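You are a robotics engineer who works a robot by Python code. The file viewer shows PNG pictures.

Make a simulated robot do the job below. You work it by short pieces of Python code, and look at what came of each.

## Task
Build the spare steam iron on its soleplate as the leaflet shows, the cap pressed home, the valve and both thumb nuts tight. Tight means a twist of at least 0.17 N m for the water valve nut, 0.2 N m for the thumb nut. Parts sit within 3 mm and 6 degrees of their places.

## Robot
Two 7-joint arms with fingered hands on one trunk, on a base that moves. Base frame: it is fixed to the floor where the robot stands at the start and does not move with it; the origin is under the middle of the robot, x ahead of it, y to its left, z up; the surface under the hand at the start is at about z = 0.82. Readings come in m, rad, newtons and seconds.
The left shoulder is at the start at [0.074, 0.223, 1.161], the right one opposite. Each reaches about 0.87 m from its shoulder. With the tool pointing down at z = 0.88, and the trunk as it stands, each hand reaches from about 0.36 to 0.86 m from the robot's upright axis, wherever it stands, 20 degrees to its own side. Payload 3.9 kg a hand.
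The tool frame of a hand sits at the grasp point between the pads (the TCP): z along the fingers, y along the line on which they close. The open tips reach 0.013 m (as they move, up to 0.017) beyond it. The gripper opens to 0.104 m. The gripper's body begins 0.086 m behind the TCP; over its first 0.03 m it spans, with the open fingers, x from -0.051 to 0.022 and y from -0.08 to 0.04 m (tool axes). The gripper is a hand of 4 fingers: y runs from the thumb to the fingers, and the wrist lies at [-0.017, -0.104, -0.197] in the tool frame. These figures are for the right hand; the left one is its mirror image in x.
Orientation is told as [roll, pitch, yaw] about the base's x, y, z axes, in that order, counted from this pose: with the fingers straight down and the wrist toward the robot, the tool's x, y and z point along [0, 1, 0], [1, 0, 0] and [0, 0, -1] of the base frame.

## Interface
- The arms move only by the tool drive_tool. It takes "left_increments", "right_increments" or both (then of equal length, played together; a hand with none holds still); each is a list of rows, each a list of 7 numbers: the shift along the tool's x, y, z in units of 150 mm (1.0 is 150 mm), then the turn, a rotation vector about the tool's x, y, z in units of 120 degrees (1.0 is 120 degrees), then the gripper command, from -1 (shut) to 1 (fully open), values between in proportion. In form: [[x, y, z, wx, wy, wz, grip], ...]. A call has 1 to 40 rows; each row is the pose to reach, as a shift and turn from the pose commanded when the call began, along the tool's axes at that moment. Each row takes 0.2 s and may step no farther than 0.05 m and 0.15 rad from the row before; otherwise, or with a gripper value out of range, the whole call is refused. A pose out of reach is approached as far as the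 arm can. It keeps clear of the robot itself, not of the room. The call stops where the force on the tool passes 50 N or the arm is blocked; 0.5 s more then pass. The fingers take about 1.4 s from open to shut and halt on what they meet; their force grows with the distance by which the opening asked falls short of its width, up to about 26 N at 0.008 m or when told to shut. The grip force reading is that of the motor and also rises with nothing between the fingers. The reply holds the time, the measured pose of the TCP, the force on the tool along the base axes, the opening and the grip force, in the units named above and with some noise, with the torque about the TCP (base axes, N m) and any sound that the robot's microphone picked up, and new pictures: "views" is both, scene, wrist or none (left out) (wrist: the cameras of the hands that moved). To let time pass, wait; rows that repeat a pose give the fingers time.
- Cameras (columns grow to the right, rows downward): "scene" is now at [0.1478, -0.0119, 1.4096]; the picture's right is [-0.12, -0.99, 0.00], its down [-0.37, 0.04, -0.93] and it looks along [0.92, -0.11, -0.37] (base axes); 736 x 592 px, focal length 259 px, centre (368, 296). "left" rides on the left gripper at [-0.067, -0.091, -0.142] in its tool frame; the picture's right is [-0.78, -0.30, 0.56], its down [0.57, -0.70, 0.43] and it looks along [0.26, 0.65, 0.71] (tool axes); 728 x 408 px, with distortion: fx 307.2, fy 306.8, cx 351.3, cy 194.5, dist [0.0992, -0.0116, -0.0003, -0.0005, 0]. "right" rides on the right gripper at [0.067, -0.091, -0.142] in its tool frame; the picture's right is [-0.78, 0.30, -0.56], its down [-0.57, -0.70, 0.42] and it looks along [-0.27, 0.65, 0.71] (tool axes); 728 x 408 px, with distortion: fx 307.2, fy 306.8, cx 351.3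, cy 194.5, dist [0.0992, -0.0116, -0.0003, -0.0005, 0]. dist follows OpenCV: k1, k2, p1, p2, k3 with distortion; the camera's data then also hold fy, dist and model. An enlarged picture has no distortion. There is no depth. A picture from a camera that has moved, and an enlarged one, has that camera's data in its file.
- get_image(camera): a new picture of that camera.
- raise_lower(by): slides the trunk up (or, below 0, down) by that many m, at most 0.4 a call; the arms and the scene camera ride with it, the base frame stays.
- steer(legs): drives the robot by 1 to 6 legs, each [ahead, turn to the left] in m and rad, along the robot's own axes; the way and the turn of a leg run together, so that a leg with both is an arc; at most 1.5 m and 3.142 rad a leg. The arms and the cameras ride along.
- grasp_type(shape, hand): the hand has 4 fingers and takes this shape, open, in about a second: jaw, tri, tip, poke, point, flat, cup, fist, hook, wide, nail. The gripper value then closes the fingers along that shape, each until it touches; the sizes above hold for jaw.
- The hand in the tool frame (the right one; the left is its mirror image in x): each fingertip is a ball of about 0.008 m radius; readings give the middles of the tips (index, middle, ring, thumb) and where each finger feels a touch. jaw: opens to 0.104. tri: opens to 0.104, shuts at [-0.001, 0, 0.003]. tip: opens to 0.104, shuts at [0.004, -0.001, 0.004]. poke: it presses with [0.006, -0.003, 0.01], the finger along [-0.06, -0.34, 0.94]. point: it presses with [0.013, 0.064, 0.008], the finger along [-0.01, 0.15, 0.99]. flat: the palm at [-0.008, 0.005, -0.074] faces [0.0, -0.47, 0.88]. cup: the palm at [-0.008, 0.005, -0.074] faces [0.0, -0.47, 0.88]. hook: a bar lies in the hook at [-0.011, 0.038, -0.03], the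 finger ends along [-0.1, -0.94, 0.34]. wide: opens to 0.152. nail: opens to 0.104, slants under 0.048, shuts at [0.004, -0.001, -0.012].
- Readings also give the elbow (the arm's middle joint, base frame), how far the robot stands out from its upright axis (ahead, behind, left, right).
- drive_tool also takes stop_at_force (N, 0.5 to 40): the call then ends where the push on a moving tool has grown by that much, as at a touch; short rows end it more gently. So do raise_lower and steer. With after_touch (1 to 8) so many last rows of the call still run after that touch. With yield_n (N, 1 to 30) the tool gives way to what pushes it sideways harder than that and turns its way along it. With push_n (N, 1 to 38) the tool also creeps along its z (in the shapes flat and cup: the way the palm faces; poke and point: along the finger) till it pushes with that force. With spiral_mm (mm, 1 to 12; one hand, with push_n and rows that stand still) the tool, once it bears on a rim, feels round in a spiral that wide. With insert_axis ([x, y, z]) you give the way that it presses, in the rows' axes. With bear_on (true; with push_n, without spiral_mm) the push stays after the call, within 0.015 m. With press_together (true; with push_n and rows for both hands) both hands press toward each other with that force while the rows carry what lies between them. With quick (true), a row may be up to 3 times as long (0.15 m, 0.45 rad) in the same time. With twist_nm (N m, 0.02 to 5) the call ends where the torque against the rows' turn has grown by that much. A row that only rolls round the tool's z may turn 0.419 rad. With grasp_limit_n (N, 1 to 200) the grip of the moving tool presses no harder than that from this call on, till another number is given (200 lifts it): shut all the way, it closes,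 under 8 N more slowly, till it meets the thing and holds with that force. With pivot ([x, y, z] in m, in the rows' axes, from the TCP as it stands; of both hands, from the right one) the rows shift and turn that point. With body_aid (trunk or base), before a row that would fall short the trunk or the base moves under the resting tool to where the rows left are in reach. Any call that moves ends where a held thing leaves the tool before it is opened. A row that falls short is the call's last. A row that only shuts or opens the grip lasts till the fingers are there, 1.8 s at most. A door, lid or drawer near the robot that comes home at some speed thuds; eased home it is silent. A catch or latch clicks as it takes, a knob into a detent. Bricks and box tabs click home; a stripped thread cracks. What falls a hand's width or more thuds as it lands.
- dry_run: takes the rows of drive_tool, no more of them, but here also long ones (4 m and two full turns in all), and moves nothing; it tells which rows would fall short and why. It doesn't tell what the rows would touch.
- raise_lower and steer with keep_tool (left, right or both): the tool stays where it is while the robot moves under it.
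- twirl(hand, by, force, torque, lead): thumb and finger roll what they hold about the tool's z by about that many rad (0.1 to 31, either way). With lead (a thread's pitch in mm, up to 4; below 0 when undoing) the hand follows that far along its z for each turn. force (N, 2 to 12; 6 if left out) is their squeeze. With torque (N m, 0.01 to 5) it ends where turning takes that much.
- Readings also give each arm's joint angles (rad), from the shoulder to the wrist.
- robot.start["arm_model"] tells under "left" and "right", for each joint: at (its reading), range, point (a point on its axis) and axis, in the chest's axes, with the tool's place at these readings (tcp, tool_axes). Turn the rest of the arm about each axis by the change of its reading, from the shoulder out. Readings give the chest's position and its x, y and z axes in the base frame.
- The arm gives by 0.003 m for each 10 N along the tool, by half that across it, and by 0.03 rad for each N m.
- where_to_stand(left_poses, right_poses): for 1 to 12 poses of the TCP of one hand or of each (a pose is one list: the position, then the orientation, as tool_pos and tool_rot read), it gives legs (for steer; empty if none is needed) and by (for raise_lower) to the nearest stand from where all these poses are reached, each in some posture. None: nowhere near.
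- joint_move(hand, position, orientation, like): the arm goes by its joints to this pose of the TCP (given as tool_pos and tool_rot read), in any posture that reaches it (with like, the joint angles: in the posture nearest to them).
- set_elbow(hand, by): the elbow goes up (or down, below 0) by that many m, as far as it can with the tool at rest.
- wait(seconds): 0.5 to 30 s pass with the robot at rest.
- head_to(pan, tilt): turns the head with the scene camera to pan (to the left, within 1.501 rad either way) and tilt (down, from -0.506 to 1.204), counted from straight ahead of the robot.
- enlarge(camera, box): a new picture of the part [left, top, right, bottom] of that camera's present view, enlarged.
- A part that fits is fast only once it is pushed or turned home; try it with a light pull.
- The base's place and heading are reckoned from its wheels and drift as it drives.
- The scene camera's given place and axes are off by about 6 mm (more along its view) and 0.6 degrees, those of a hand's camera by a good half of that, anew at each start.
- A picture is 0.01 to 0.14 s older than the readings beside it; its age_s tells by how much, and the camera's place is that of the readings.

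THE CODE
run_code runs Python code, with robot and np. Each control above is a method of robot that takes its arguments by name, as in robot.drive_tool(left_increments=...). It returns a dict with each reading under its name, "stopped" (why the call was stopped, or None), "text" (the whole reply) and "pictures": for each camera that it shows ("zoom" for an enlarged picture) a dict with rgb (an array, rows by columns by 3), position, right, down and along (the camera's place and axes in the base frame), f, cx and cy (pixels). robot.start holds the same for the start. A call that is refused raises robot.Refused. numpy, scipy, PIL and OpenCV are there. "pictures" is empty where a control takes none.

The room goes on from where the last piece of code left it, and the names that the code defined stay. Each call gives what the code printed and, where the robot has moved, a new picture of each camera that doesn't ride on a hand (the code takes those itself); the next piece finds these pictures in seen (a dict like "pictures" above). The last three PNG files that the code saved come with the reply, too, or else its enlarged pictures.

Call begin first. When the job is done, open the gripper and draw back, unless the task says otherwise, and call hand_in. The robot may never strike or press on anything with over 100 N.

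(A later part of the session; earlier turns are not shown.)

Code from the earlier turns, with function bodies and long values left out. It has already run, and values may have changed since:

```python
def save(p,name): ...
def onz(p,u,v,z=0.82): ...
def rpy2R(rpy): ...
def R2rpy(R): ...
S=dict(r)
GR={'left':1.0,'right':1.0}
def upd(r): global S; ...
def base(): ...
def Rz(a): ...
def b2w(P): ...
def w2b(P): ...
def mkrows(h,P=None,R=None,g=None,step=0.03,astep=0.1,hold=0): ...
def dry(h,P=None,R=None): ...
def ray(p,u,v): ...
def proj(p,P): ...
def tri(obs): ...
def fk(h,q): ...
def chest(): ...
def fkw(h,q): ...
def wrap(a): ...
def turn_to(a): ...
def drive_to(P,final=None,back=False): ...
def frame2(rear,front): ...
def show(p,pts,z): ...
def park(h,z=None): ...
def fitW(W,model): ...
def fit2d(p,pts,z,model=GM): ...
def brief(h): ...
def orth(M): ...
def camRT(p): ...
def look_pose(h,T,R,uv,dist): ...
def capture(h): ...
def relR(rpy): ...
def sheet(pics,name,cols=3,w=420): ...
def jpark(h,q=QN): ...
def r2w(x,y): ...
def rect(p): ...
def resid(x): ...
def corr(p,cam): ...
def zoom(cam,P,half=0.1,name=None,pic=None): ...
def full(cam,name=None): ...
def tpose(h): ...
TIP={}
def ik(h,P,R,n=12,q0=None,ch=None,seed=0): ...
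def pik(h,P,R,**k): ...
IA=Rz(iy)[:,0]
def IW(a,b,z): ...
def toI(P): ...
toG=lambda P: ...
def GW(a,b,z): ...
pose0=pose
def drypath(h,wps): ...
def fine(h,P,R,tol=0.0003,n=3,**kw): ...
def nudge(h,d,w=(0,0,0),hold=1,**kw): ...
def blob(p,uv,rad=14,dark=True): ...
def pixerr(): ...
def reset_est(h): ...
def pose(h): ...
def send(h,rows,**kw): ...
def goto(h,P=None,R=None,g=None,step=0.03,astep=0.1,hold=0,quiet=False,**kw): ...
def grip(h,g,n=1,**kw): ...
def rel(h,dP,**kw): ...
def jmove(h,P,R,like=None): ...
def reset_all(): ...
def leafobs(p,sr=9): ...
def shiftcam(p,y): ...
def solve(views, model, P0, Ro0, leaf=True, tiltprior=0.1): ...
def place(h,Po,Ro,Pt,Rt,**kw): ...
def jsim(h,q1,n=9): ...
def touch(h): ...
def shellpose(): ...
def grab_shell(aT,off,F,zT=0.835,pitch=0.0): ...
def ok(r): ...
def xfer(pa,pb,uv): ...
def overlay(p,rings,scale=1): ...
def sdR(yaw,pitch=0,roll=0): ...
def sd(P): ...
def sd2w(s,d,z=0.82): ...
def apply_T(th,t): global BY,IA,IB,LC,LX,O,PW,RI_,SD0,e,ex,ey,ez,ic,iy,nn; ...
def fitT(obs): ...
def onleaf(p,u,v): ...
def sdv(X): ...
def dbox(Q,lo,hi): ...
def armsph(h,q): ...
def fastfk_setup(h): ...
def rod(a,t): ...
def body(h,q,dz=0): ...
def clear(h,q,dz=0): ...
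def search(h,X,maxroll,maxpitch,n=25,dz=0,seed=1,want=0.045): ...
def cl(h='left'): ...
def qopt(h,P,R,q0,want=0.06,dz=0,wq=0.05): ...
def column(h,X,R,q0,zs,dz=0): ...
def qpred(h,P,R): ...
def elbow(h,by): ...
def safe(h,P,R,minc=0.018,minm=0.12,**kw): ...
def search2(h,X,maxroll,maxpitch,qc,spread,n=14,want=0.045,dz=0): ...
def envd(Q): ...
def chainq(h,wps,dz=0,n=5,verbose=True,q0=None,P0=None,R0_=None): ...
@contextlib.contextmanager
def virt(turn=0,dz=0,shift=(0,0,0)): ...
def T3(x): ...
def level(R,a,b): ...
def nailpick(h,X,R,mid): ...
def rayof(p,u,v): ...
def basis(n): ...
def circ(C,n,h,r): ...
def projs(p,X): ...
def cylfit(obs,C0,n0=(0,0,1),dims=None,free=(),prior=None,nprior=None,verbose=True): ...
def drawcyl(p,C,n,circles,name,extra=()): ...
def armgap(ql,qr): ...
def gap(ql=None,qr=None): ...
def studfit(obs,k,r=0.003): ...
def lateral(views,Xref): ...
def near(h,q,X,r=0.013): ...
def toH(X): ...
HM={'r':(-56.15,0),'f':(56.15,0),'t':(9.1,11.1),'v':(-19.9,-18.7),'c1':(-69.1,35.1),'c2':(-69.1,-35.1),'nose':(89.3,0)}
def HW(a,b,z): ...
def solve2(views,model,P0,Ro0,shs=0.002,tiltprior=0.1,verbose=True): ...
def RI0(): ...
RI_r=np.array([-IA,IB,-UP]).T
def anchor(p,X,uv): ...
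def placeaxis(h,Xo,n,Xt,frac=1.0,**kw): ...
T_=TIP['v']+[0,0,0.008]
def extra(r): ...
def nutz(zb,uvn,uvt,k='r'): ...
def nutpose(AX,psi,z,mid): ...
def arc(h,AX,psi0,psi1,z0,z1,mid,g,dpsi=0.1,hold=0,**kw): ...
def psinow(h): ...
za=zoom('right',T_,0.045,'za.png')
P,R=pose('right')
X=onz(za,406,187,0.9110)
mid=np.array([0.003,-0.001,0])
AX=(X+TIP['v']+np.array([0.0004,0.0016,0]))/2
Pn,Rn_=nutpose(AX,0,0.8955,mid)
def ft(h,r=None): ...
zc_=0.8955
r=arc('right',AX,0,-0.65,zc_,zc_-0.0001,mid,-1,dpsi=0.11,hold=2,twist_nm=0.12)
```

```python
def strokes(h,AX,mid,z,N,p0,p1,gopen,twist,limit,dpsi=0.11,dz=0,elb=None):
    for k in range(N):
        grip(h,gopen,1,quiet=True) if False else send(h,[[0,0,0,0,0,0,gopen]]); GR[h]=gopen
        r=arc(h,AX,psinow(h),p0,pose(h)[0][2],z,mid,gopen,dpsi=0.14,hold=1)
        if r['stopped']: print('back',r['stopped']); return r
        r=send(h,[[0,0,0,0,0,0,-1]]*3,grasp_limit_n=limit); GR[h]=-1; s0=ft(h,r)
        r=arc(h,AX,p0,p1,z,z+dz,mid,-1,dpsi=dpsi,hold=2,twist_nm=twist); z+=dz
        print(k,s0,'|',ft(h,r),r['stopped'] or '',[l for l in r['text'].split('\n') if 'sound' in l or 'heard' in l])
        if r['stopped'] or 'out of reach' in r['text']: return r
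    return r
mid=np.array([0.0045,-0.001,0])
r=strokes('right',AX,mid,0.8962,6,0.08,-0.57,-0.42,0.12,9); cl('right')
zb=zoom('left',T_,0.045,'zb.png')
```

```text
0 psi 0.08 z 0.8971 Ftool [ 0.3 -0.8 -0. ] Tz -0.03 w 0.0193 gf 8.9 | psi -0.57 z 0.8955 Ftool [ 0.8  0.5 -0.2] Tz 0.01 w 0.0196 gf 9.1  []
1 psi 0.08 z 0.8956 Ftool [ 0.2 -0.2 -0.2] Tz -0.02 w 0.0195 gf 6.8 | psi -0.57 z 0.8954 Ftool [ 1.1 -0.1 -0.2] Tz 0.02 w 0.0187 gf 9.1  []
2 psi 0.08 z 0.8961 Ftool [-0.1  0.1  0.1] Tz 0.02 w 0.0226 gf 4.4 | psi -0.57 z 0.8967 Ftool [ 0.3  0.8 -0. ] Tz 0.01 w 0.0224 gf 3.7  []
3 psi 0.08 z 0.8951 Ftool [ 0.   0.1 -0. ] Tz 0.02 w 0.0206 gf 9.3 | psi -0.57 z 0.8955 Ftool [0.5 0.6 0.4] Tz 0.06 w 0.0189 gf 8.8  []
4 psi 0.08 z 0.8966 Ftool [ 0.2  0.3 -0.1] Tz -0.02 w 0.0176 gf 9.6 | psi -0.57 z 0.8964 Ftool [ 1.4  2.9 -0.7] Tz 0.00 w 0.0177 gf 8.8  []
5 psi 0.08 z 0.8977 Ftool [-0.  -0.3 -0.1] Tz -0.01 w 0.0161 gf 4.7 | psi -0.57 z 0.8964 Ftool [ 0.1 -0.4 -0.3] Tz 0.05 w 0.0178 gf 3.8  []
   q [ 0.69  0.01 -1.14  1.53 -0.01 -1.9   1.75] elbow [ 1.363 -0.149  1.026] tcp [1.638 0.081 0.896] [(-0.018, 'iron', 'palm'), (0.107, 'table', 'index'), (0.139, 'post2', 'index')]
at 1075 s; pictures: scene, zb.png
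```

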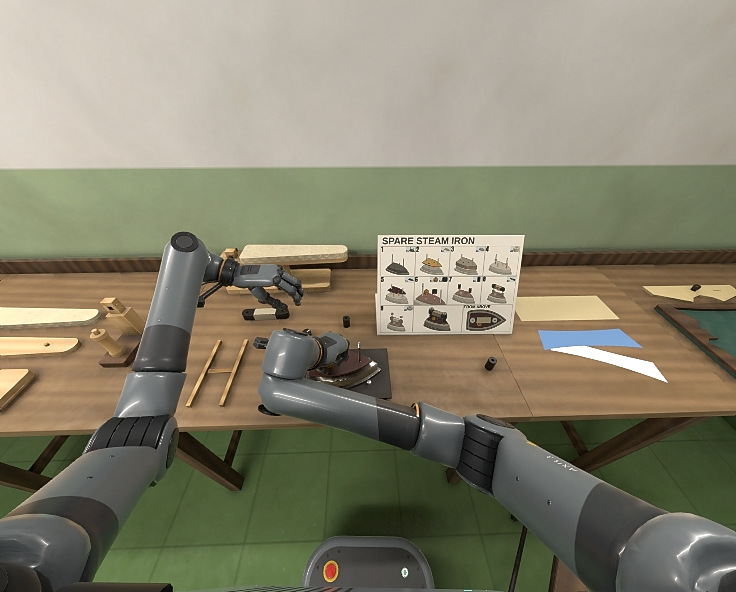

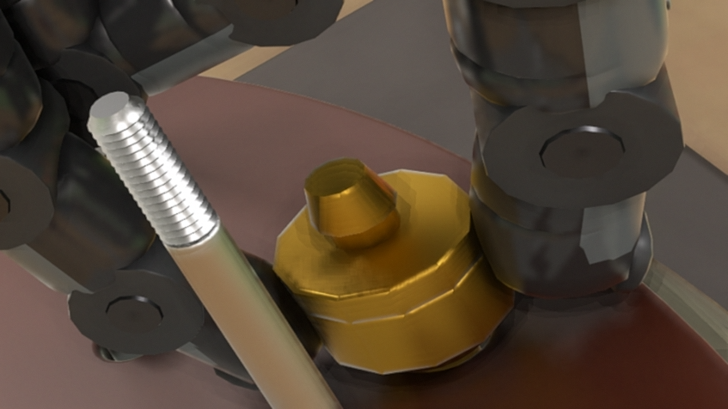

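```python
print(nutz(zb,(336,178),(110,104)))
r=strokes('right',AX,mid,0.8960,10,0.08,-0.57,-0.42,0.12,9); cl('right')
zb=zoom('left',T_,0.045,'zb.png')
```

```text
cam shift [-0.   0.5 -0.6]
(np.float64(0.9099672552146763), array([-0.42198778,  0.40976952]))
0 psi 0.08 z 0.8958 Ftool [ 0.6 -0.8 -0.2] Tz -0.03 w 0.0199 gf 4.0 | psi -0.57 z 0.8959 Ftool [ 0.7 -0.7 -0.4] Tz 0.03 w 0.0182 gf 3.8  []
1 psi 0.08 z 0.8958 Ftool [ 0.  -1.   0.2] Tz 0.02 w 0.0175 gf 9.1 | psi -0.57 z 0.8955 Ftool [1.7 0.9 0.2] Tz 0.02 w 0.0174 gf 8.5  []
2 psi 0.08 z 0.8962 Ftool [ 0.  -0.  -0.1] Tz 0.02 w 0.0195 gf 4.4 | psi -0.57 z 0.8954 Ftool [ 0.4  1.1 -0.2] Tz 0.00 w 0.0180 gf 4.3  []
3 psi 0.08 z 0.8954 Ftool [ 0.2  0.1 -0.2] Tz 0.01 w 0.0189 gf 5.8 | psi -0.57 z 0.8952 Ftool [-0.5  1.5  0.3] Tz 0.01 w 0.0186 gf 9.1  []
4 psi 0.08 z 0.8959 Ftool [0.1 0.5 0. ] Tz -0.05 w 0.0197 gf 9.1 | psi -0.57 z 0.8957 Ftool [ 0.8  1.  -0.4] Tz 0.02 w 0.0173 gf 8.8  []
5 psi 0.08 z 0.8954 Ftool [ 0.7  0.4 -0.1] Tz -0.02 w 0.0167 gf 8.8 | psi -0.57 z 0.8957 Ftool [1.6 1.9 1.4] Tz 0.02 w 0.0167 gf 8.7  []
6 psi 0.08 z 0.8949 Ftool [0.2 0.3 0.1] Tz 0.02 w 0.0185 gf 7.7 | psi -0.57 z 0.8960 Ftool [ 1.   1.6 -0.1] Tz 0.04 w 0.0175 gf 8.8  []
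7 psi 0.08 z 0.8976 Ftool [ 1.   0.4 -0. ] Tz -0.02 w 0.0190 gf 9.1 | psi -0.57 z 0.8964 Ftool [0.4 1.5 0.1] Tz 0.00 w 0.0188 gf 3.8  []
8 psi 0.08 z 0.8977 Ftool [ 0.2 -0.1 -0.2] Tz -0.01 w 0.0203 gf 9.2 | psi -0.57 z 0.8945 Ftool [ 1.   1.2 -0.3] Tz 0.04 w 0.0206 gf 8.8  []
9 psi 0.08 z 0.8960 Ftool [ 0.2 -0.7  0.1] Tz -0.02 w 0.0183 gf 4.5 | psi -0.57 z 0.8967 Ftool [ 0.7  1.6 -0.6] Tz 0.01 w 0.0177 gf 5.0  []
   q [ 0.68  0.01 -1.13  1.54 -0.02 -1.9   1.73] elbow [ 1.359 -0.148  1.024] tcp [1.638 0.081 0.896] [(-0.018, 'iron', 'palm'), (0.107, 'table', 'index'), (0.141, 'post2', 'index')]
at 1143 s; pictures: scene, zb.png
```

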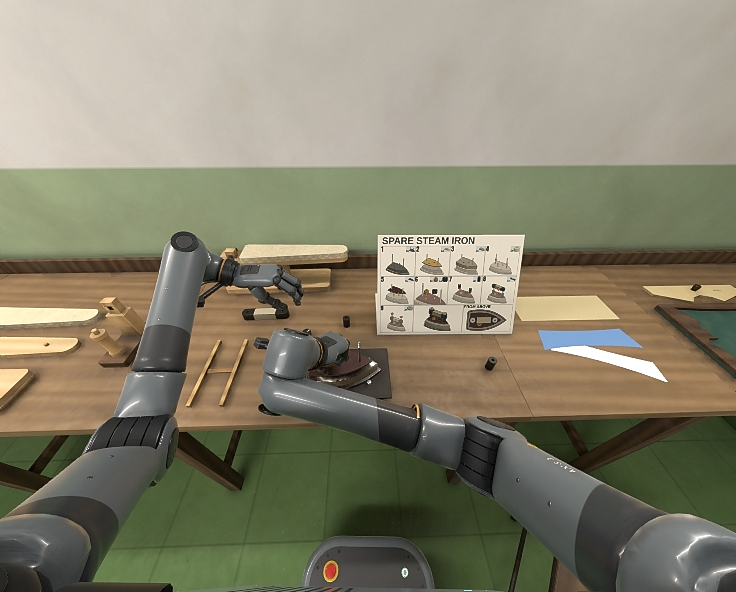

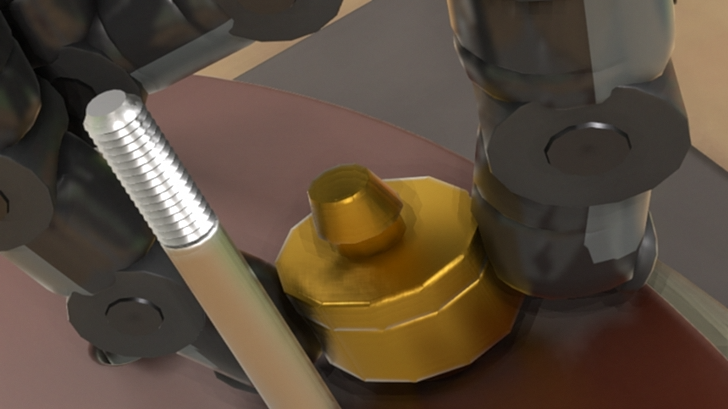

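```python
print(nutz(zb,(339,185),(105,102)))
r=strokes('right',AX,mid,0.8958,8,0.08,-0.57,-0.42,0.12,9); cl('right')
zb=zoom('left',T_,0.045,'zb.png')
```

```text
cam shift [ 0.   0.6 -0.7]
(np.float64(0.9087810141905278), array([-0.41765996,  0.40597677]))
0 psi 0.08 z 0.8951 Ftool [ 0.2 -0.3 -0.1] Tz -0.03 w 0.0182 gf 3.5 | psi -0.57 z 0.8961 Ftool [-0.5  0.5 -0.3] Tz 0.03 w 0.0161 gf 8.0  []
1 psi 0.08 z 0.8955 Ftool [-0.1 -0.  -0.1] Tz 0.00 w 0.0155 gf 6.3 | psi -0.57 z 0.8953 Ftool [ 0.5  1.5 -0.5] Tz 0.05 w 0.0166 gf 8.9  []
2 psi 0.08 z 0.8953 Ftool [ 0.3  0.2 -0. ] Tz -0.01 w 0.0200 gf 4.1 | psi -0.57 z 0.8952 Ftool [ 1.   1.5 -0.7] Tz 0.03 w 0.0170 gf 8.0  []
3 psi 0.08 z 0.8957 Ftool [ 0.6 -0.4 -0.3] Tz 0.01 w 0.0179 gf 9.1 | psi -0.57 z 0.8959 Ftool [ 0.9  1.1 -0. ] Tz -0.02 w 0.0168 gf 4.4  []
4 psi 0.08 z 0.8973 Ftool [ 0.3 -0.6 -0.1] Tz -0.01 w 0.0190 gf 9.2 | psi -0.57 z 0.8952 Ftool [1.  0.3 0.3] Tz 0.03 w 0.0183 gf 8.7  []
5 psi 0.08 z 0.8963 Ftool [ 0.3 -0.5 -0.2] Tz 0.00 w 0.0168 gf 8.9 | psi -0.57 z 0.8939 Ftool [ 1.   1.  -0.3] Tz 0.02 w 0.0168 gf 8.8  []
6 psi 0.08 z 0.8959 Ftool [-0.   0.5 -0. ] Tz -0.01 w 0.0193 gf 8.2 | psi -0.57 z 0.8965 Ftool [-0.6  2.  -0.1] Tz 0.00 w 0.0170 gf 9.1  []
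7 psi 0.08 z 0.8965 Ftool [ 0.4  0.2 -0.2] Tz -0.06 w 0.0177 gf 9.1 | psi -0.57 z 0.8950 Ftool [1.2 1.6 0.1] Tz 0.01 w 0.0176 gf 8.9  []
   q [ 0.69  0.01 -1.13  1.53 -0.02 -1.9   1.74] elbow [ 1.362 -0.149  1.026] tcp [1.638 0.081 0.896] [(-0.018, 'iron', 'palm'), (0.107, 'table', 'index'), (0.139, 'post2', 'index')]
at 1195 s; pictures: scene, zb.png
```

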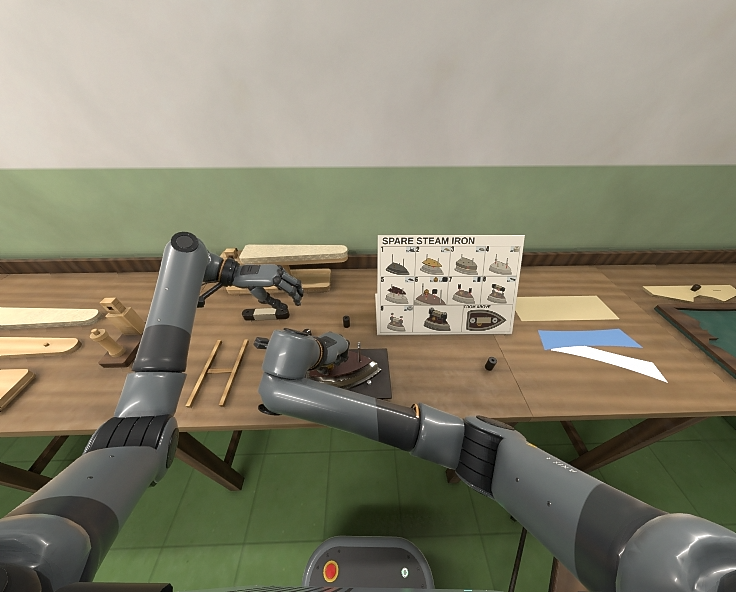

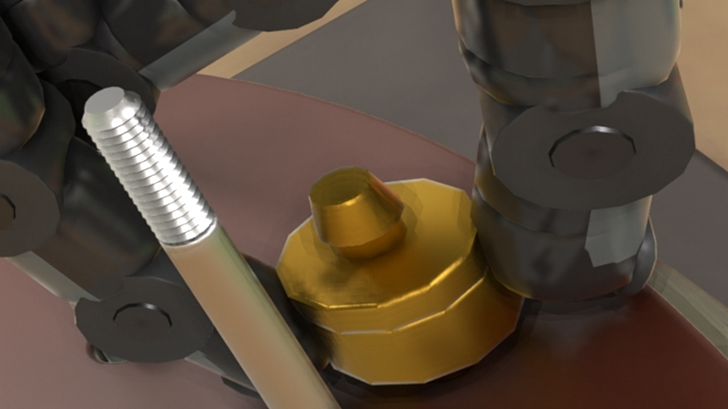

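```python
print(nutz(zb,(340,187),(104,99)))
r=strokes('right',AX,mid,0.8955,8,0.08,-0.57,-0.42,0.12,9); cl('right')
zb=zoom('left',T_,0.045,'zb.png')
```

```text
cam shift [ 0.1  0.6 -0.8]
(np.float64(0.9080549282229938), array([-0.39002997,  0.38017941]))
0 psi 0.08 z 0.8956 Ftool [ 0.2  0.3 -0.1] Tz -0.01 w 0.0162 gf 7.2 | psi -0.57 z 0.8953 Ftool [0.5 1.1 0.1] Tz -0.01 w 0.0171 gf 8.6  []
1 psi 0.08 z 0.8955 Ftool [ 0.3  0.  -0.2] Tz 0.03 w 0.0187 gf 7.6 | psi -0.57 z 0.8956 Ftool [ 0.8  1.4 -0.1] Tz 0.04 w 0.0195 gf 4.6  []
2 psi 0.08 z 0.8952 Ftool [ 0.4  0.5 -0. ] Tz -0.02 w 0.0200 gf 8.8 | psi -0.57 z 0.8953 Ftool [ 0.4  1.5 -0.1] Tz 0.05 w 0.0187 gf 9.0  []
3 psi 0.08 z 0.8952 Ftool [ 0.1 -0.2  0. ] Tz -0.04 w 0.0169 gf 8.8 | psi -0.57 z 0.8955 Ftool [ 0.3  0.9 -0.1] Tz 0.01 w 0.0167 gf 8.8  []
4 psi 0.08 z 0.8955 Ftool [ 0.6  0.1 -0.3] Tz 0.02 w 0.0205 gf 6.7 | psi -0.57 z 0.8962 Ftool [0.1 1.1 0.3] Tz 0.04 w 0.0174 gf 8.7  []
5 psi 0.08 z 0.8950 Ftool [ 0.5 -0.4 -0.2] Tz -0.04 w 0.0187 gf 8.7 | psi -0.57 z 0.8942 Ftool [ 3.4  0.6 -0.4] Tz 0.05 w 0.0182 gf 9.1  []
6 psi 0.08 z 0.8952 Ftool [ 0.  -0.6 -0. ] Tz 0.00 w 0.0173 gf 5.1 | psi -0.57 z 0.8959 Ftool [ 1.2  0.5 -0.4] Tz 0.03 w 0.0191 gf 4.1  []
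7 psi 0.08 z 0.8953 Ftool [ 0.3  0.1 -0.5] Tz -0.03 w 0.0195 gf 9.7 | psi -0.57 z 0.8943 Ftool [ 0.1  0.3 -0. ] Tz 0.06 w 0.0187 gf 8.9  []
   q [ 0.69  0.01 -1.13  1.53 -0.01 -1.9   1.74] elbow [ 1.361 -0.149  1.027] tcp [1.638 0.081 0.895] [(-0.02, 'iron', 'palm'), (0.105, 'table', 'index'), (0.139, 'post2', 'index')]
at 1250 s; pictures: scene, zb.png
```

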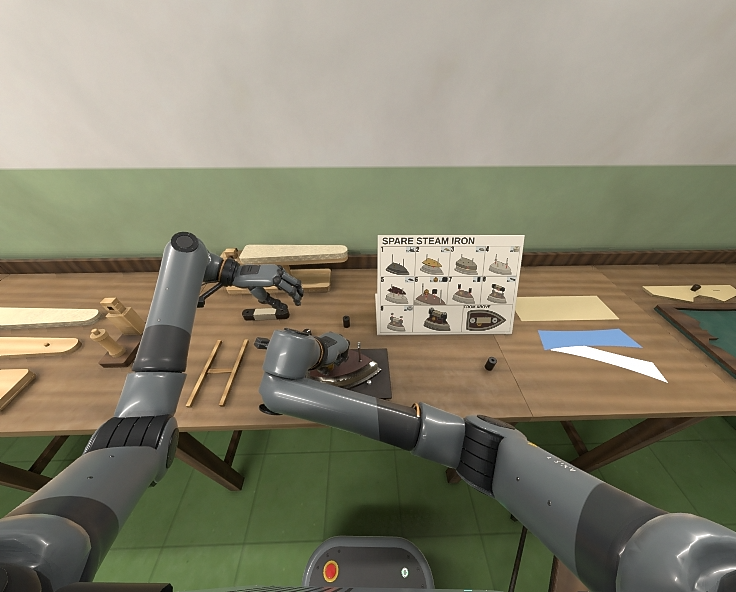

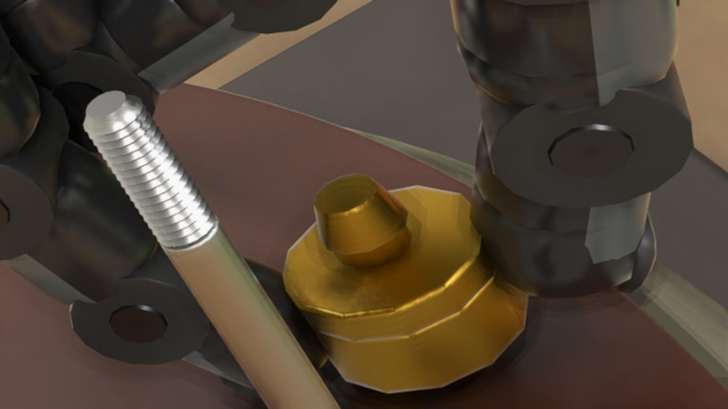

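```python
print(nutz(zb,(345,194),(106,103)))
grip('right',-0.42,2,quiet=True); rel('right',[0,0,0.008],quiet=True)
zb=zoom('left',T_,0.045,'zb.png'); zc=zoom('left',IW(-0.02,0,0.885),0.11,'zc.png')
```

```text
cam shift [ 0.1  0.5 -0.7]
(np.float64(0.9073836152062965), array([-0.41949589,  0.4078534 ]))
right t 1251.8 pos [1.4753 0.9127 0.895 ] rot [-0.002  0.004 -1.208] F [-1.1, 0.6, 1.9] T [-0.01, -0.04, 0.01] w 0.03 gf 0.0 stop 
   > right_mean force: [-0.01, 0.24, 0.95]
   > right_touch: [[0.0129, 0.0216, 0.0117], -, -, -]
at 1252 s; pictures: scene, zb.png, zc.png
```

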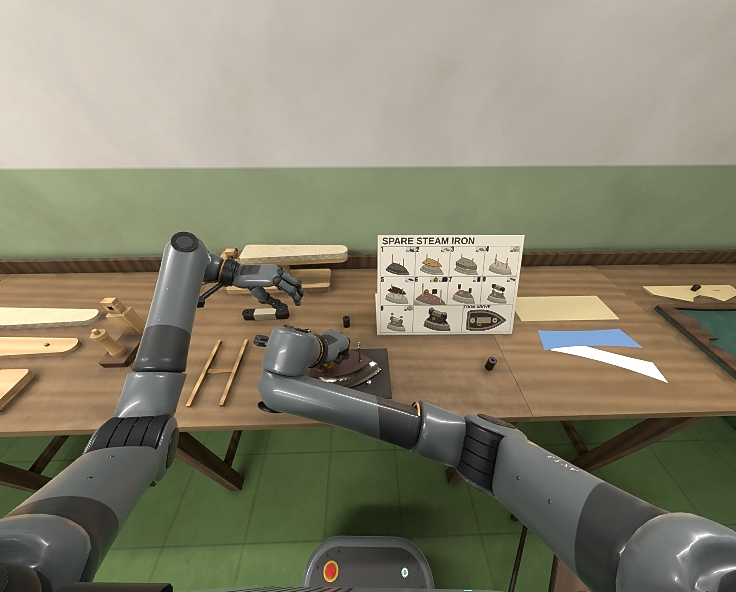

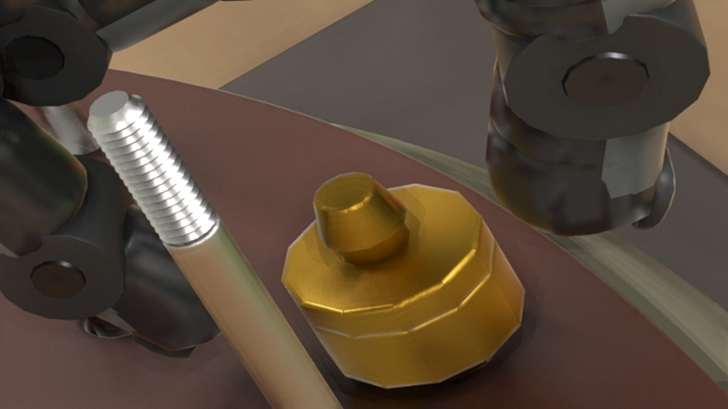

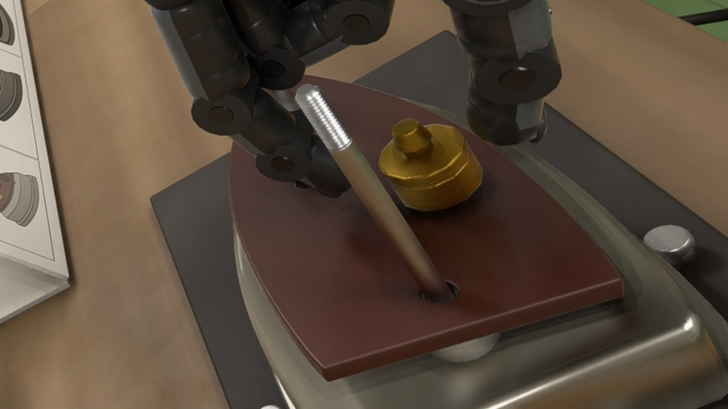

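```python
views=[(zc,{'tip_r':(307,91),'pinN':(668,238),'matFN':(446,30),'matFF':(151,198)},{'r':(439,291),'c1':(327,367),'c2':(622,279)})]
Po,Ro=solve2(views,HM,IW(0,0,0.881),RI0(),tiltprior=0.3)
C1=anchor(zc,TIP['r'],(307,91))
for k,uv in (('c1',(327,367)),('c2',(622,279)),('r',(439,291))):
    o,d=rayof(C1,*uv); a_=HM[k][0]*1e-3; t=(IW(a_,0,0)-o)@IA/(d@IA); print(k,toI(o+d*t).round(4))
zd=zoom('left',IW(-0.06,0,0.875),0.06,'zd.png'); zs_=zoom('scene',IW(0,0,0.88),0.13,'zs.png')
```

```text
origin in iron [-0.00753593  0.00384334  0.89366845] rot deg (a,b,z) [16.7  -2.19  4.6 ] rms 0.56
 sigma mm [6.4  2.95 6.44] deg [2.97 3.67 3.42] cam shifts [array([0.7, 0.1, 1.1])]
  hole r - tip (a,b,z) mm [ -7.2   -0.07 -67.47]
  hole f - tip (a,b,z) mm [ -7.66   8.09 -61.4 ]
  cam shift [-0.   0.1 -0.1]
c1 [-0.0691  0.0333  0.8902]
c2 [-0.0691 -0.0354  0.8763]
r [-0.0562 -0.0005  0.8844]
at 1252 s; pictures: zd.png, zs.png
```

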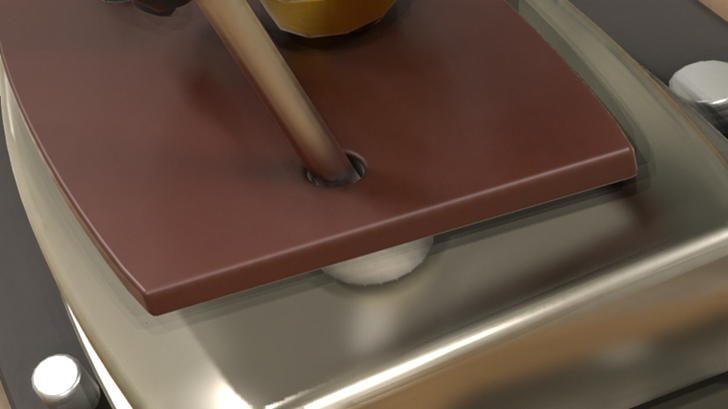

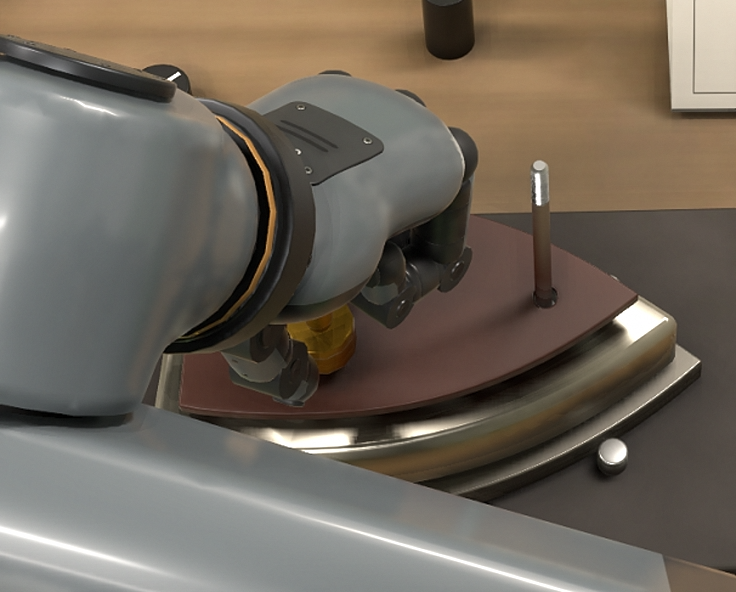

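```python
r=arc('right',AX,psinow('right'),0.0,pose('right')[0][2],0.905,mid,-0.42,stop_at_force=4)
ok(rel('right',[0,0,0.10],step=0.012,stop_at_force=4,quiet=True))
ok(safe('right',sd2w(1.45,0.12,1.03),sdR(0.5,-0.1),step=0.03))
zs_=zoom('scene',IW(0,0,0.88),0.13,'zs.png')
def campose(h,C,R):
    return C-R@np.array([-0.067 if h=='left' else 0.067,-0.091,-0.142])
for pit,yw in ((-1.2,-1.5),(-1.0,-1.5),(-1.0,-1.3),(-1.1,-1.1)):
    Rl=relR([0,pit,yw]); Pl=campose('left',IW(-0.33,-0.05,0.92),Rl); d=Rl.T@(IW(-0.02,-0.01,0.882)-IW(-0.33,-0.05,0.92))
    al=d@np.array([0.26,0.65,0.71]); print(pit,yw,sd(Pl),351+307*d@np.array([-0.78,-0.30,0.56])/al,194+307*d@np.array([0.57,-0.70,0.43])/al)
    chainq('left',[(sd2w(1.82,0.15,1.02),Rl),(Pl,Rl)])
```

```text
q [ 0.49  0.82 -0.59  2.27  0.64 -1.33  0.59] elbow [ 1.13  -0.193  1.077] tcp [1.45 0.12 1.03] [(0.119, 'iron', 'index'), (0.178, 'leaf', 'index'), (0.219, 'gus1', 'palm')]
-1.2 -1.5 [1.789 0.118 0.953] 488.85085955400035 299.3353929573124
[1.82 0.15 1.02] [ 0.55  0.45  0.55  0.98  2.01 -1.97 -1.33] mg 0.04 (0.108, 'iron', 'index') [(0.134, 'table', 'drum'), (0.167, 'iron', 'index'), (0.262, 'board', 'drum')]
[1.789 0.118 0.953] [ 0.42  0.35  0.51  1.04  1.98 -1.96 -1.45] mg 0.04 (0.067, 'table', 'drum') [(0.067, 'table', 'drum'), (0.105, 'iron', 'index'), (0.247, 'post2', 'thumb')]
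-1.0 -1.5 [1.786 0.118 0.92 ] 447.52286159135633 239.08543780739313
[1.82 0.15 1.02] [ 0.52  0.48  0.48  1.14  1.92 -1.92 -1.28] mg 0.09 (0.107, 'iron', 'index') [(0.16, 'iron', 'index'), (0.184, 'table', 'thumb'), (0.268, 'board', 'drum')]
[1.786 0.118 0.92 ] [ 0.39  0.38  0.42  1.11  1.85 -1.91 -1.49] mg 0.10 (0.084, 'table', 'thumb') [(0.084, 'table', 'thumb'), (0.085, 'iron', 'index'), (0.229, 'post2', 'index')]
-1.0 -1.3 [1.805 0.149 0.92 ] 506.3791553653205 202.78062762413074
[1.82 0.15 1.02] [ 0.36  0.4   0.53  1.4   1.88 -1.73 -1.21] mg 0.27 (0.107, 'iron', 'index') [(0.159, 'iron', 'index'), (0.184, 'table', 'thumb'), (0.291, 'post2', 'index')]
[1.805 0.149 0.92 ] [ 0.37  0.36  0.49  1.14  1.81 -1.76 -1.49] mg 0.25 (0.084, 'table', 'thumb') [(0.084, 'table', 'thumb'), (0.105, 'iron', 'index'), (0.222, 'post2', 'index')]
-1.1 -1.1 [1.83  0.175 0.937] 604.5269887190226 191.1932039970589
[1.82 0.15 1.02] [ 0.24  0.28  0.6   1.57  1.86 -1.57 -1.22] mg 0.44 (0.108, 'iron', 'index') [(0.159, 'table', 'drum'), (0.16, 'iron', 'index'), (0.289, 'post2', 'thumb')]
[1.83  0.175 0.937] [ 0.35  0.32  0.59  1.17  1.83 -1.64 -1.49] mg 0.37 (0.076, 'table', 'drum') [(0.076, 'table', 'drum'), (0.141, 'iron', 'index'), (0.24, 'post2', 'index')]
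at 1261 s; pictures: scene, zs.png
```

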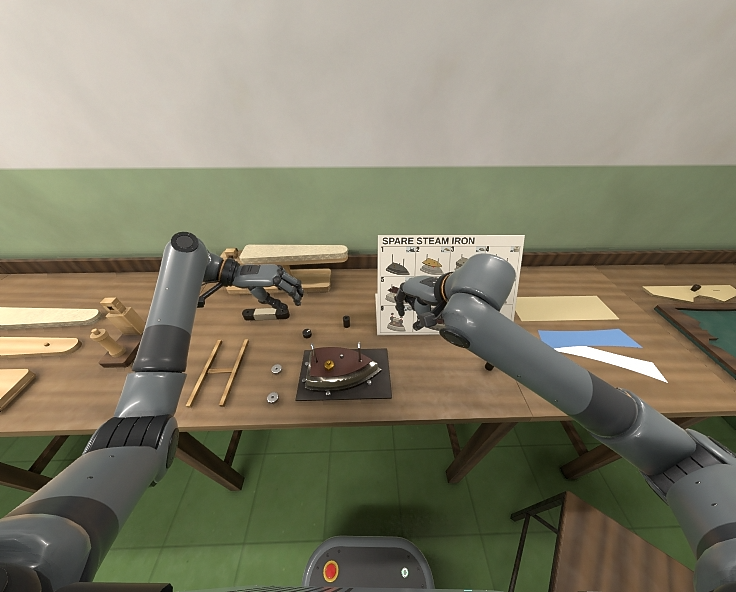

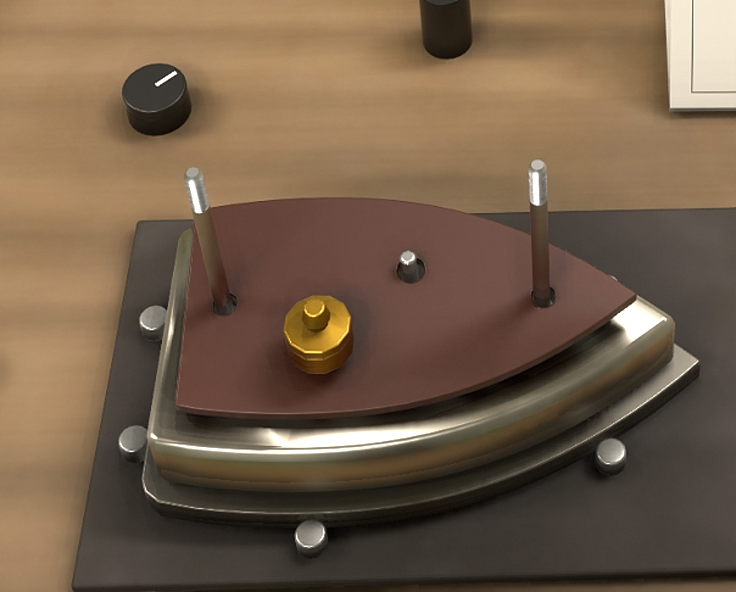

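```python
Rl=relR([0,-1.0,-1.3]); Pl=campose('left',IW(-0.30,-0.035,0.905),Rl)
ok(safe('left',sd2w(1.82,0.15,1.0),Rl,step=0.025,astep=0.08)); ok(safe('left',Pl,Rl,step=0.015,stop_at_force=5))
zb=zoom('left',IW(-0.04,-0.005,0.885),0.06,'zb.png'); zc=zoom('left',IW(-0.02,-0.015,0.885),0.028,'zc.png')
```

```text
q [ 0.36  0.4   0.52  1.35  1.88 -1.74 -1.27] elbow [ 1.88  -0.208  1.013] tcp [1.821 0.15  1.   ] [(0.147, 'iron', 'index'), (0.166, 'table', 'thumb'), (0.278, 'post2', 'index')]
   q [ 0.41  0.33  0.44  1.08  1.78 -1.71 -1.55] elbow [ 1.855 -0.192  1.008] tcp [1.775 0.164 0.904] [(0.068, 'table', 'thumb'), (0.081, 'iron', 'index'), (0.186, 'post2', 'index')]
at 1267 s; pictures: scene, zb.png, zc.png
```

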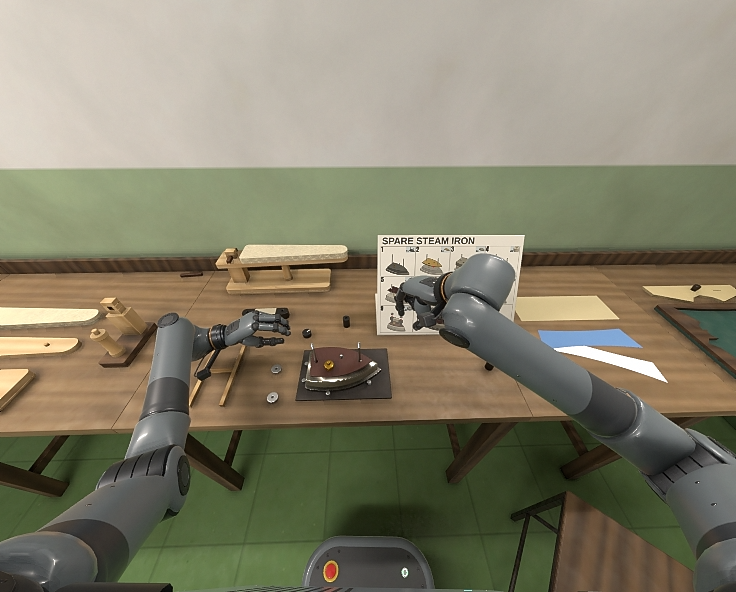

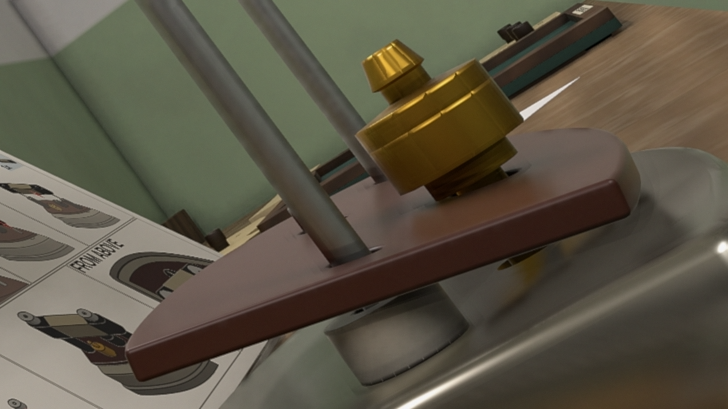

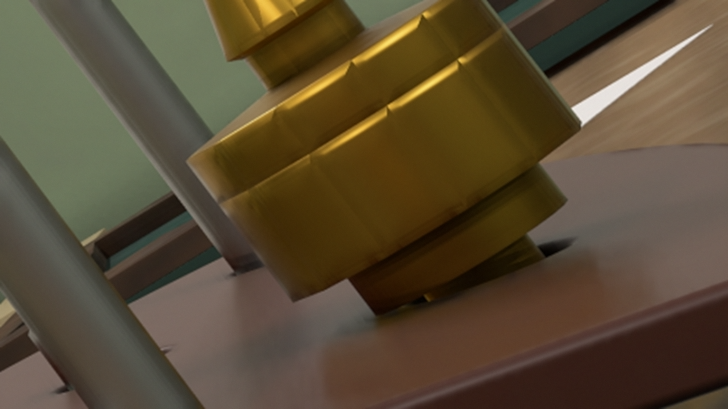

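```python
def ona(p,u,v,a_):
    o,d=rayof(p,u,v); t=(IW(a_,0,0)-o)@IA/(d@IA); return (toI(o+d*t)*1e3).round(2)
print('zb')
for nm_,uv,a_ in [('nipple top',(380,52),-0.0199),('collar far',(437,201),-0.0199),('collar near',(517,153),-0.0199),('body bot far',(402,194),-0.0199),('body bot near',(523,120),-0.0199),('spacer top near',(438,283),-0.056),('spacer top far',(325,331),-0.056),('spacer bot near',(467,326),-0.056),('spacer bot far',(362,384),-0.056),('c1 top',(126,349),-0.069),('c1 bot',(137,380),-0.069),('c2 top',(616,181),-0.069),('c2 bot',(629,213),-0.069)]:
    print(nm_,ona(zb,*uv,a_))
print('zc')
for nm_,uv,a_ in [('collar far',(376,316),-0.0199),('collar near',(566,202),-0.0199),('body bot far',(294,300),-0.0199),('body bot near',(581,126),-0.0199)]:
    print(nm_,ona(zc,*uv,a_))
```

```text
zb
nipple top [-19.9  -20.43 908.11]
collar far [-19.9  -13.11 881.22]
collar near [-19.9  -27.64 881.29]
body bot far [-19.9   -9.28 885.34]
body bot near [-19.9  -31.45 885.46]
spacer top near [-56.    -9.34 873.96]
spacer top far [-56.     8.44 876.1 ]
spacer bot near [-56.    -8.93 866.29]
spacer bot far [-56.     8.69 866.19]
c1 top [-69.    32.73 890.78]
c1 bot [-69.   34.2 885.7]
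c2 top [-69.   -36.88 875.88]
c2 bot [-69.   -35.71 871.34]
zc
collar far [-19.9  -12.93 881.24]
collar near [-19.9  -27.69 881.31]
body bot far [-19.9   -9.07 885.34]
body bot near [-19.9  -31.49 885.37]
at 1267 s; pictures: none, as the robot has not moved
```

```python
grip('right',-0.9,2,quiet=True); print(S['right_fingertips'])
Pp_=IW(-0.014,0.024,1.0)
ok(safe('right',Pp_,RI_r,step=0.025))
ok(goto('right',IW(-0.014,0.024,0.91),RI_r,step=0.008,stop_at_force=3))
zb=zoom('left',IW(-0.04,-0.005,0.89),0.06,'zb.png')
r=goto('right',IW(-0.014,0.024,0.8945),RI_r,step=0.001,stop_at_force=2.5)
r=robot.wait(seconds=0.7); upd(r); brief('right')
zc=zoom('left',IW(-0.04,-0.005,0.89),0.06,'zc.png')
```

```text
right t 1268.8 pos [1.3878 0.7409 1.0299] rot [-0.004 -0.101 -0.179] F [-0.1, 0.2, -0.3] T [0.01, -0.01, 0.04] w 0.0066 gf 0.1 stop 
   > right_mean force: [0.02, 0.08, -0.2]
[[0.0084, 0.009, 0.0036], [-0.0118, -0.0039, -0.0463], [-0.0301, -0.0072, -0.0541], [0.0008, -0.0119, 0.0034]]
   q [ 0.86  0.21 -0.99  1.76  0.26 -1.72  1.21] elbow [ 1.316 -0.099  1.072] tcp [1.638 0.126 1.   ] [(0.061, 'iron', 'thumb'), (0.177, 'post2', 'index'), (0.189, 'leaf', 'index')]
right t 1274.9 pos [1.5088 0.8811 0.9114] rot [-0.001  0.    -0.64 ] F [-0.1, 0.8, 0.2] T [-0.03, 0.02, 0.01] w 0.0033 gf 0.0 stop 
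right t 1277.9 pos [1.5104 0.8802 0.9006] rot [ 0.    -0.001 -0.64 ] F [0.3, -0.4, 2.1] T [0.0, -0.06, 0.0] w 0.0033 gf 0.1 stop stopped in row 13 (right hand): the force on the tool changed by as much as was asked; the
   > right_touch: [[0.0103, 0.0095, 0.0132], -, -, -]
right t 1278.6 pos [1.5104 0.8802 0.9005] rot [ 0.    -0.001 -0.64 ] F [-0.7, -0.3, 1.1] T [-0.02, -0.02, 0.02] w 0.0053 gf 0.0 stop 
   > right_mean force: [-0.17, -0.32, 1.65]
   > right_touch: [[0.0109, 0.0098, 0.0128], -, -, -]
at 1279 s; pictures: scene, zb.png, zc.png
```

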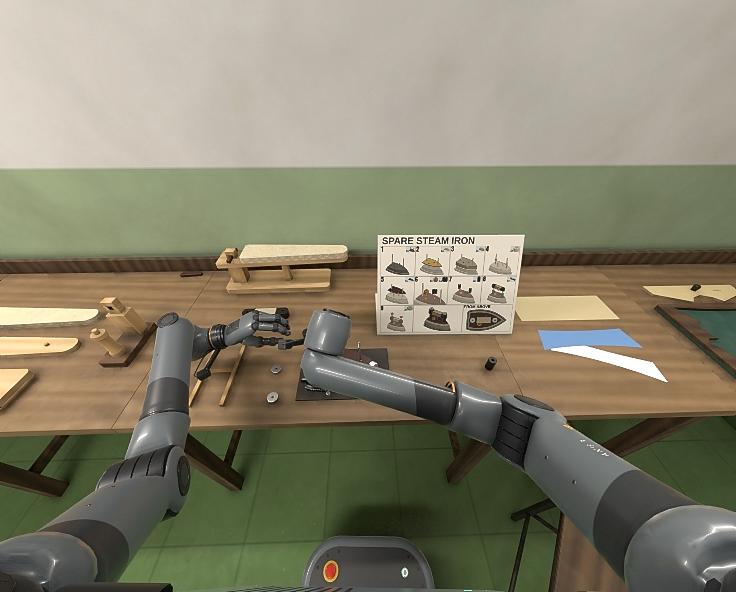

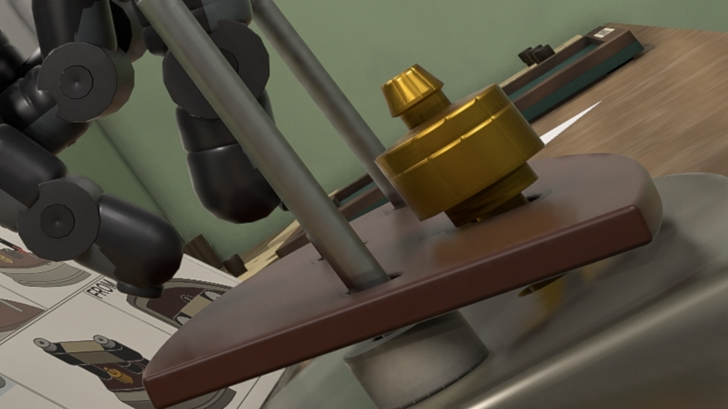

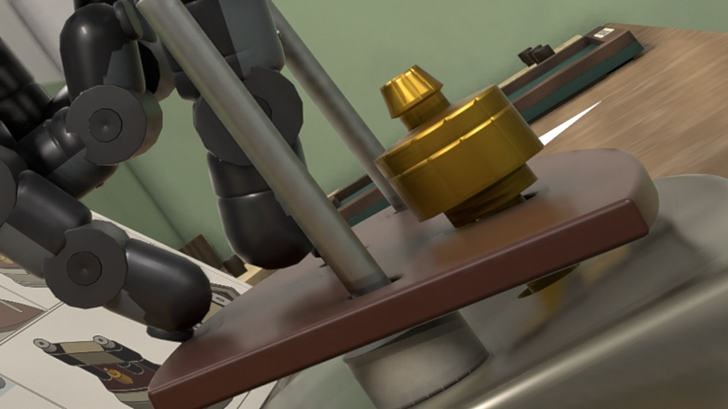

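```python
r=goto('right',IW(-0.014,0.024,0.8935),RI_r,step=0.001,stop_at_force=3.5)
r=robot.wait(seconds=0.7); upd(r); brief('right')
zb=zoom('left',IW(-0.04,-0.005,0.89),0.06,'zb.png')
rel('right',[0,0,0.015],step=0.003,quiet=True); r=robot.wait(seconds=1); upd(r)
zc=zoom('left',IW(-0.04,-0.005,0.89),0.06,'zc.png')
```

```text
right t 1280.6 pos [1.5092 0.8821 0.8988] rot [ 0.001 -0.002 -0.639] F [0.0, 0.1, 4.4] T [0.02, -0.07, -0.02] w 0.0029 gf 0.1 stop stopped in row 7 (right hand): the force on the tool changed by as much as was asked; the 
   > right_touch: [[0.0106, 0.0103, 0.0136], -, -, -]
right t 1281.3 pos [1.5091 0.8822 0.8986] rot [ 0.001  0.    -0.639] F [0.1, -0.2, 3.6] T [0.05, -0.02, -0.01] w 0.0053 gf 0.1 stop 
   > right_mean force: [0.4, -0.47, 3.58]
   > right_touch: [[0.0106, 0.0105, 0.0131], -, -, -]
at 1284 s; pictures: scene, zb.png, zc.png
```

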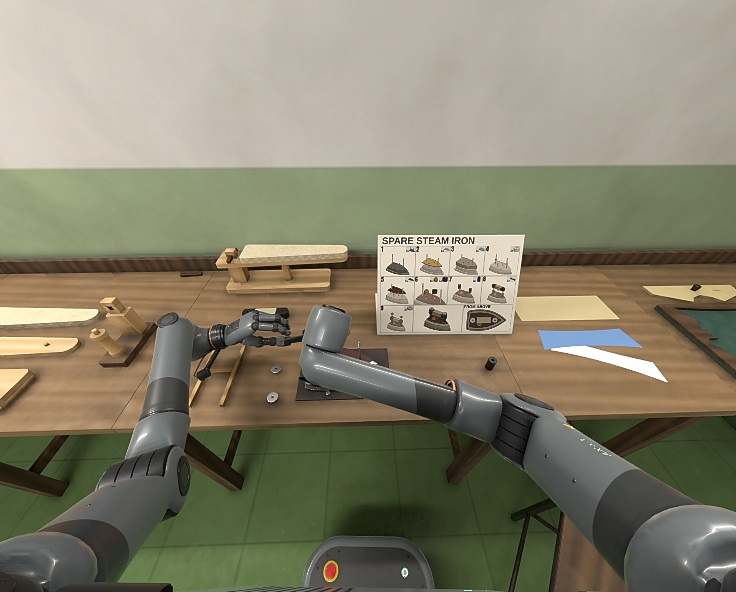

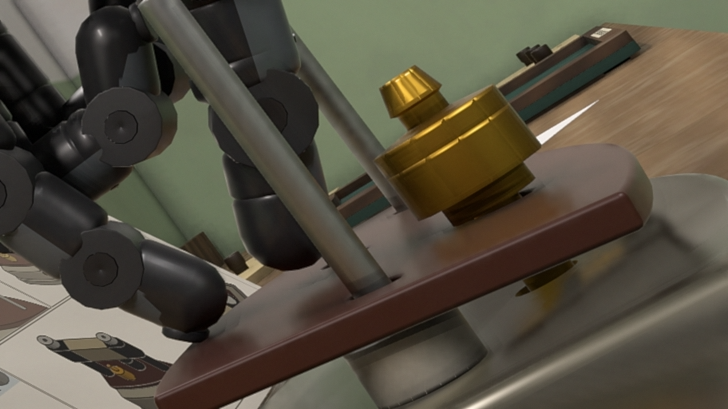

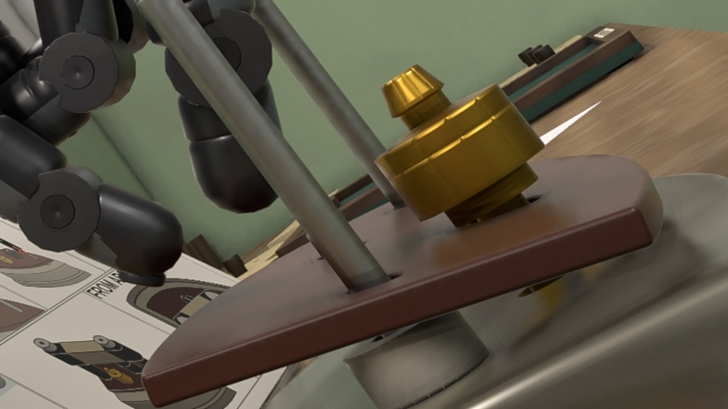

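```python
def tz(h,n=4):
    T=[];F=[]
    for i in range(n):
        r=robot.wait(seconds=0.5); upd(r); T.append(r[h+'_torque']); F.append(r[h+'_mean force'])
    return np.mean(T,0),np.mean(F,0)
def closeto(h,limit,tries=3):
    for i in range(tries):
        r=send(h,[[0,0,0,0,0,0,-1]]*3,grasp_limit_n=limit); GR[h]=-1
        if r[h+'_finger_force']>limit-2.5: break
    return r
rel('right',[0,0,0.025],step=0.01,quiet=True); grip('right',-0.42,1,quiet=True)
Pn,Rn_=nutpose(AX,0.05,0.94,mid); ok(goto('right',Pn,Rn_,step=0.01,stop_at_force=3,quiet=True))
Pn[2]=0.8975; r=goto('right',Pn,Rn_,step=0.004,stop_at_force=2.5)
r=closeto('right',14); print(ft('right',r)); touch('right')
T0,F0=tz('right'); print('T0',T0.round(3),F0.round(2))
r=arc('right',AX,0.05,-0.55,0.8975,0.8974,mid,-1,dpsi=0.05,hold=1,twist_nm=0.2); print(ft('right',r),r['stopped'])
T1,F1=tz('right'); print('T1',T1.round(3),F1.round(2))
zb=zoom('left',IW(-0.04,-0.005,0.89),0.06,'zb.png')
```

```text
right t 1285.8 pos [1.5082 0.8816 0.9372] rot [-0.001  0.    -0.639] F [-0.4, -0.7, 0.1] T [0.0, 0.0, 0.02] w 0.0278 gf 0.1 stop 
   > right_mean force: [0.2, -0.07, -0.33]
right t 1290.5 pos [1.4774 0.9088 0.8969] rot [ 0.    -0.002 -0.592] F [-0.1, -0.5, -0.3] T [0.0, -0.04, 0.01] w 0.0278 gf 0.0 stop 
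   > right_touch: [[0.0071, 0.0237, 0.0129], -, -, -]
psi 0.05 z 0.8965 Ftool [ 0.4 -1.4  0. ] Tz 0.01 w 0.0169 gf 14.2
T0 [ 0.015  0.03  -0.038] [-1.55  2.2  -0.07]
psi -0.55 z 0.8965 Ftool [-0.8 -2.8 -1. ] Tz 0.00 w 0.0161 gf 6.0 None
T1 [0.005 0.005 0.04 ] [-1.5   0.68 -0.1 ]
at 1300 s; pictures: scene, zb.png
```

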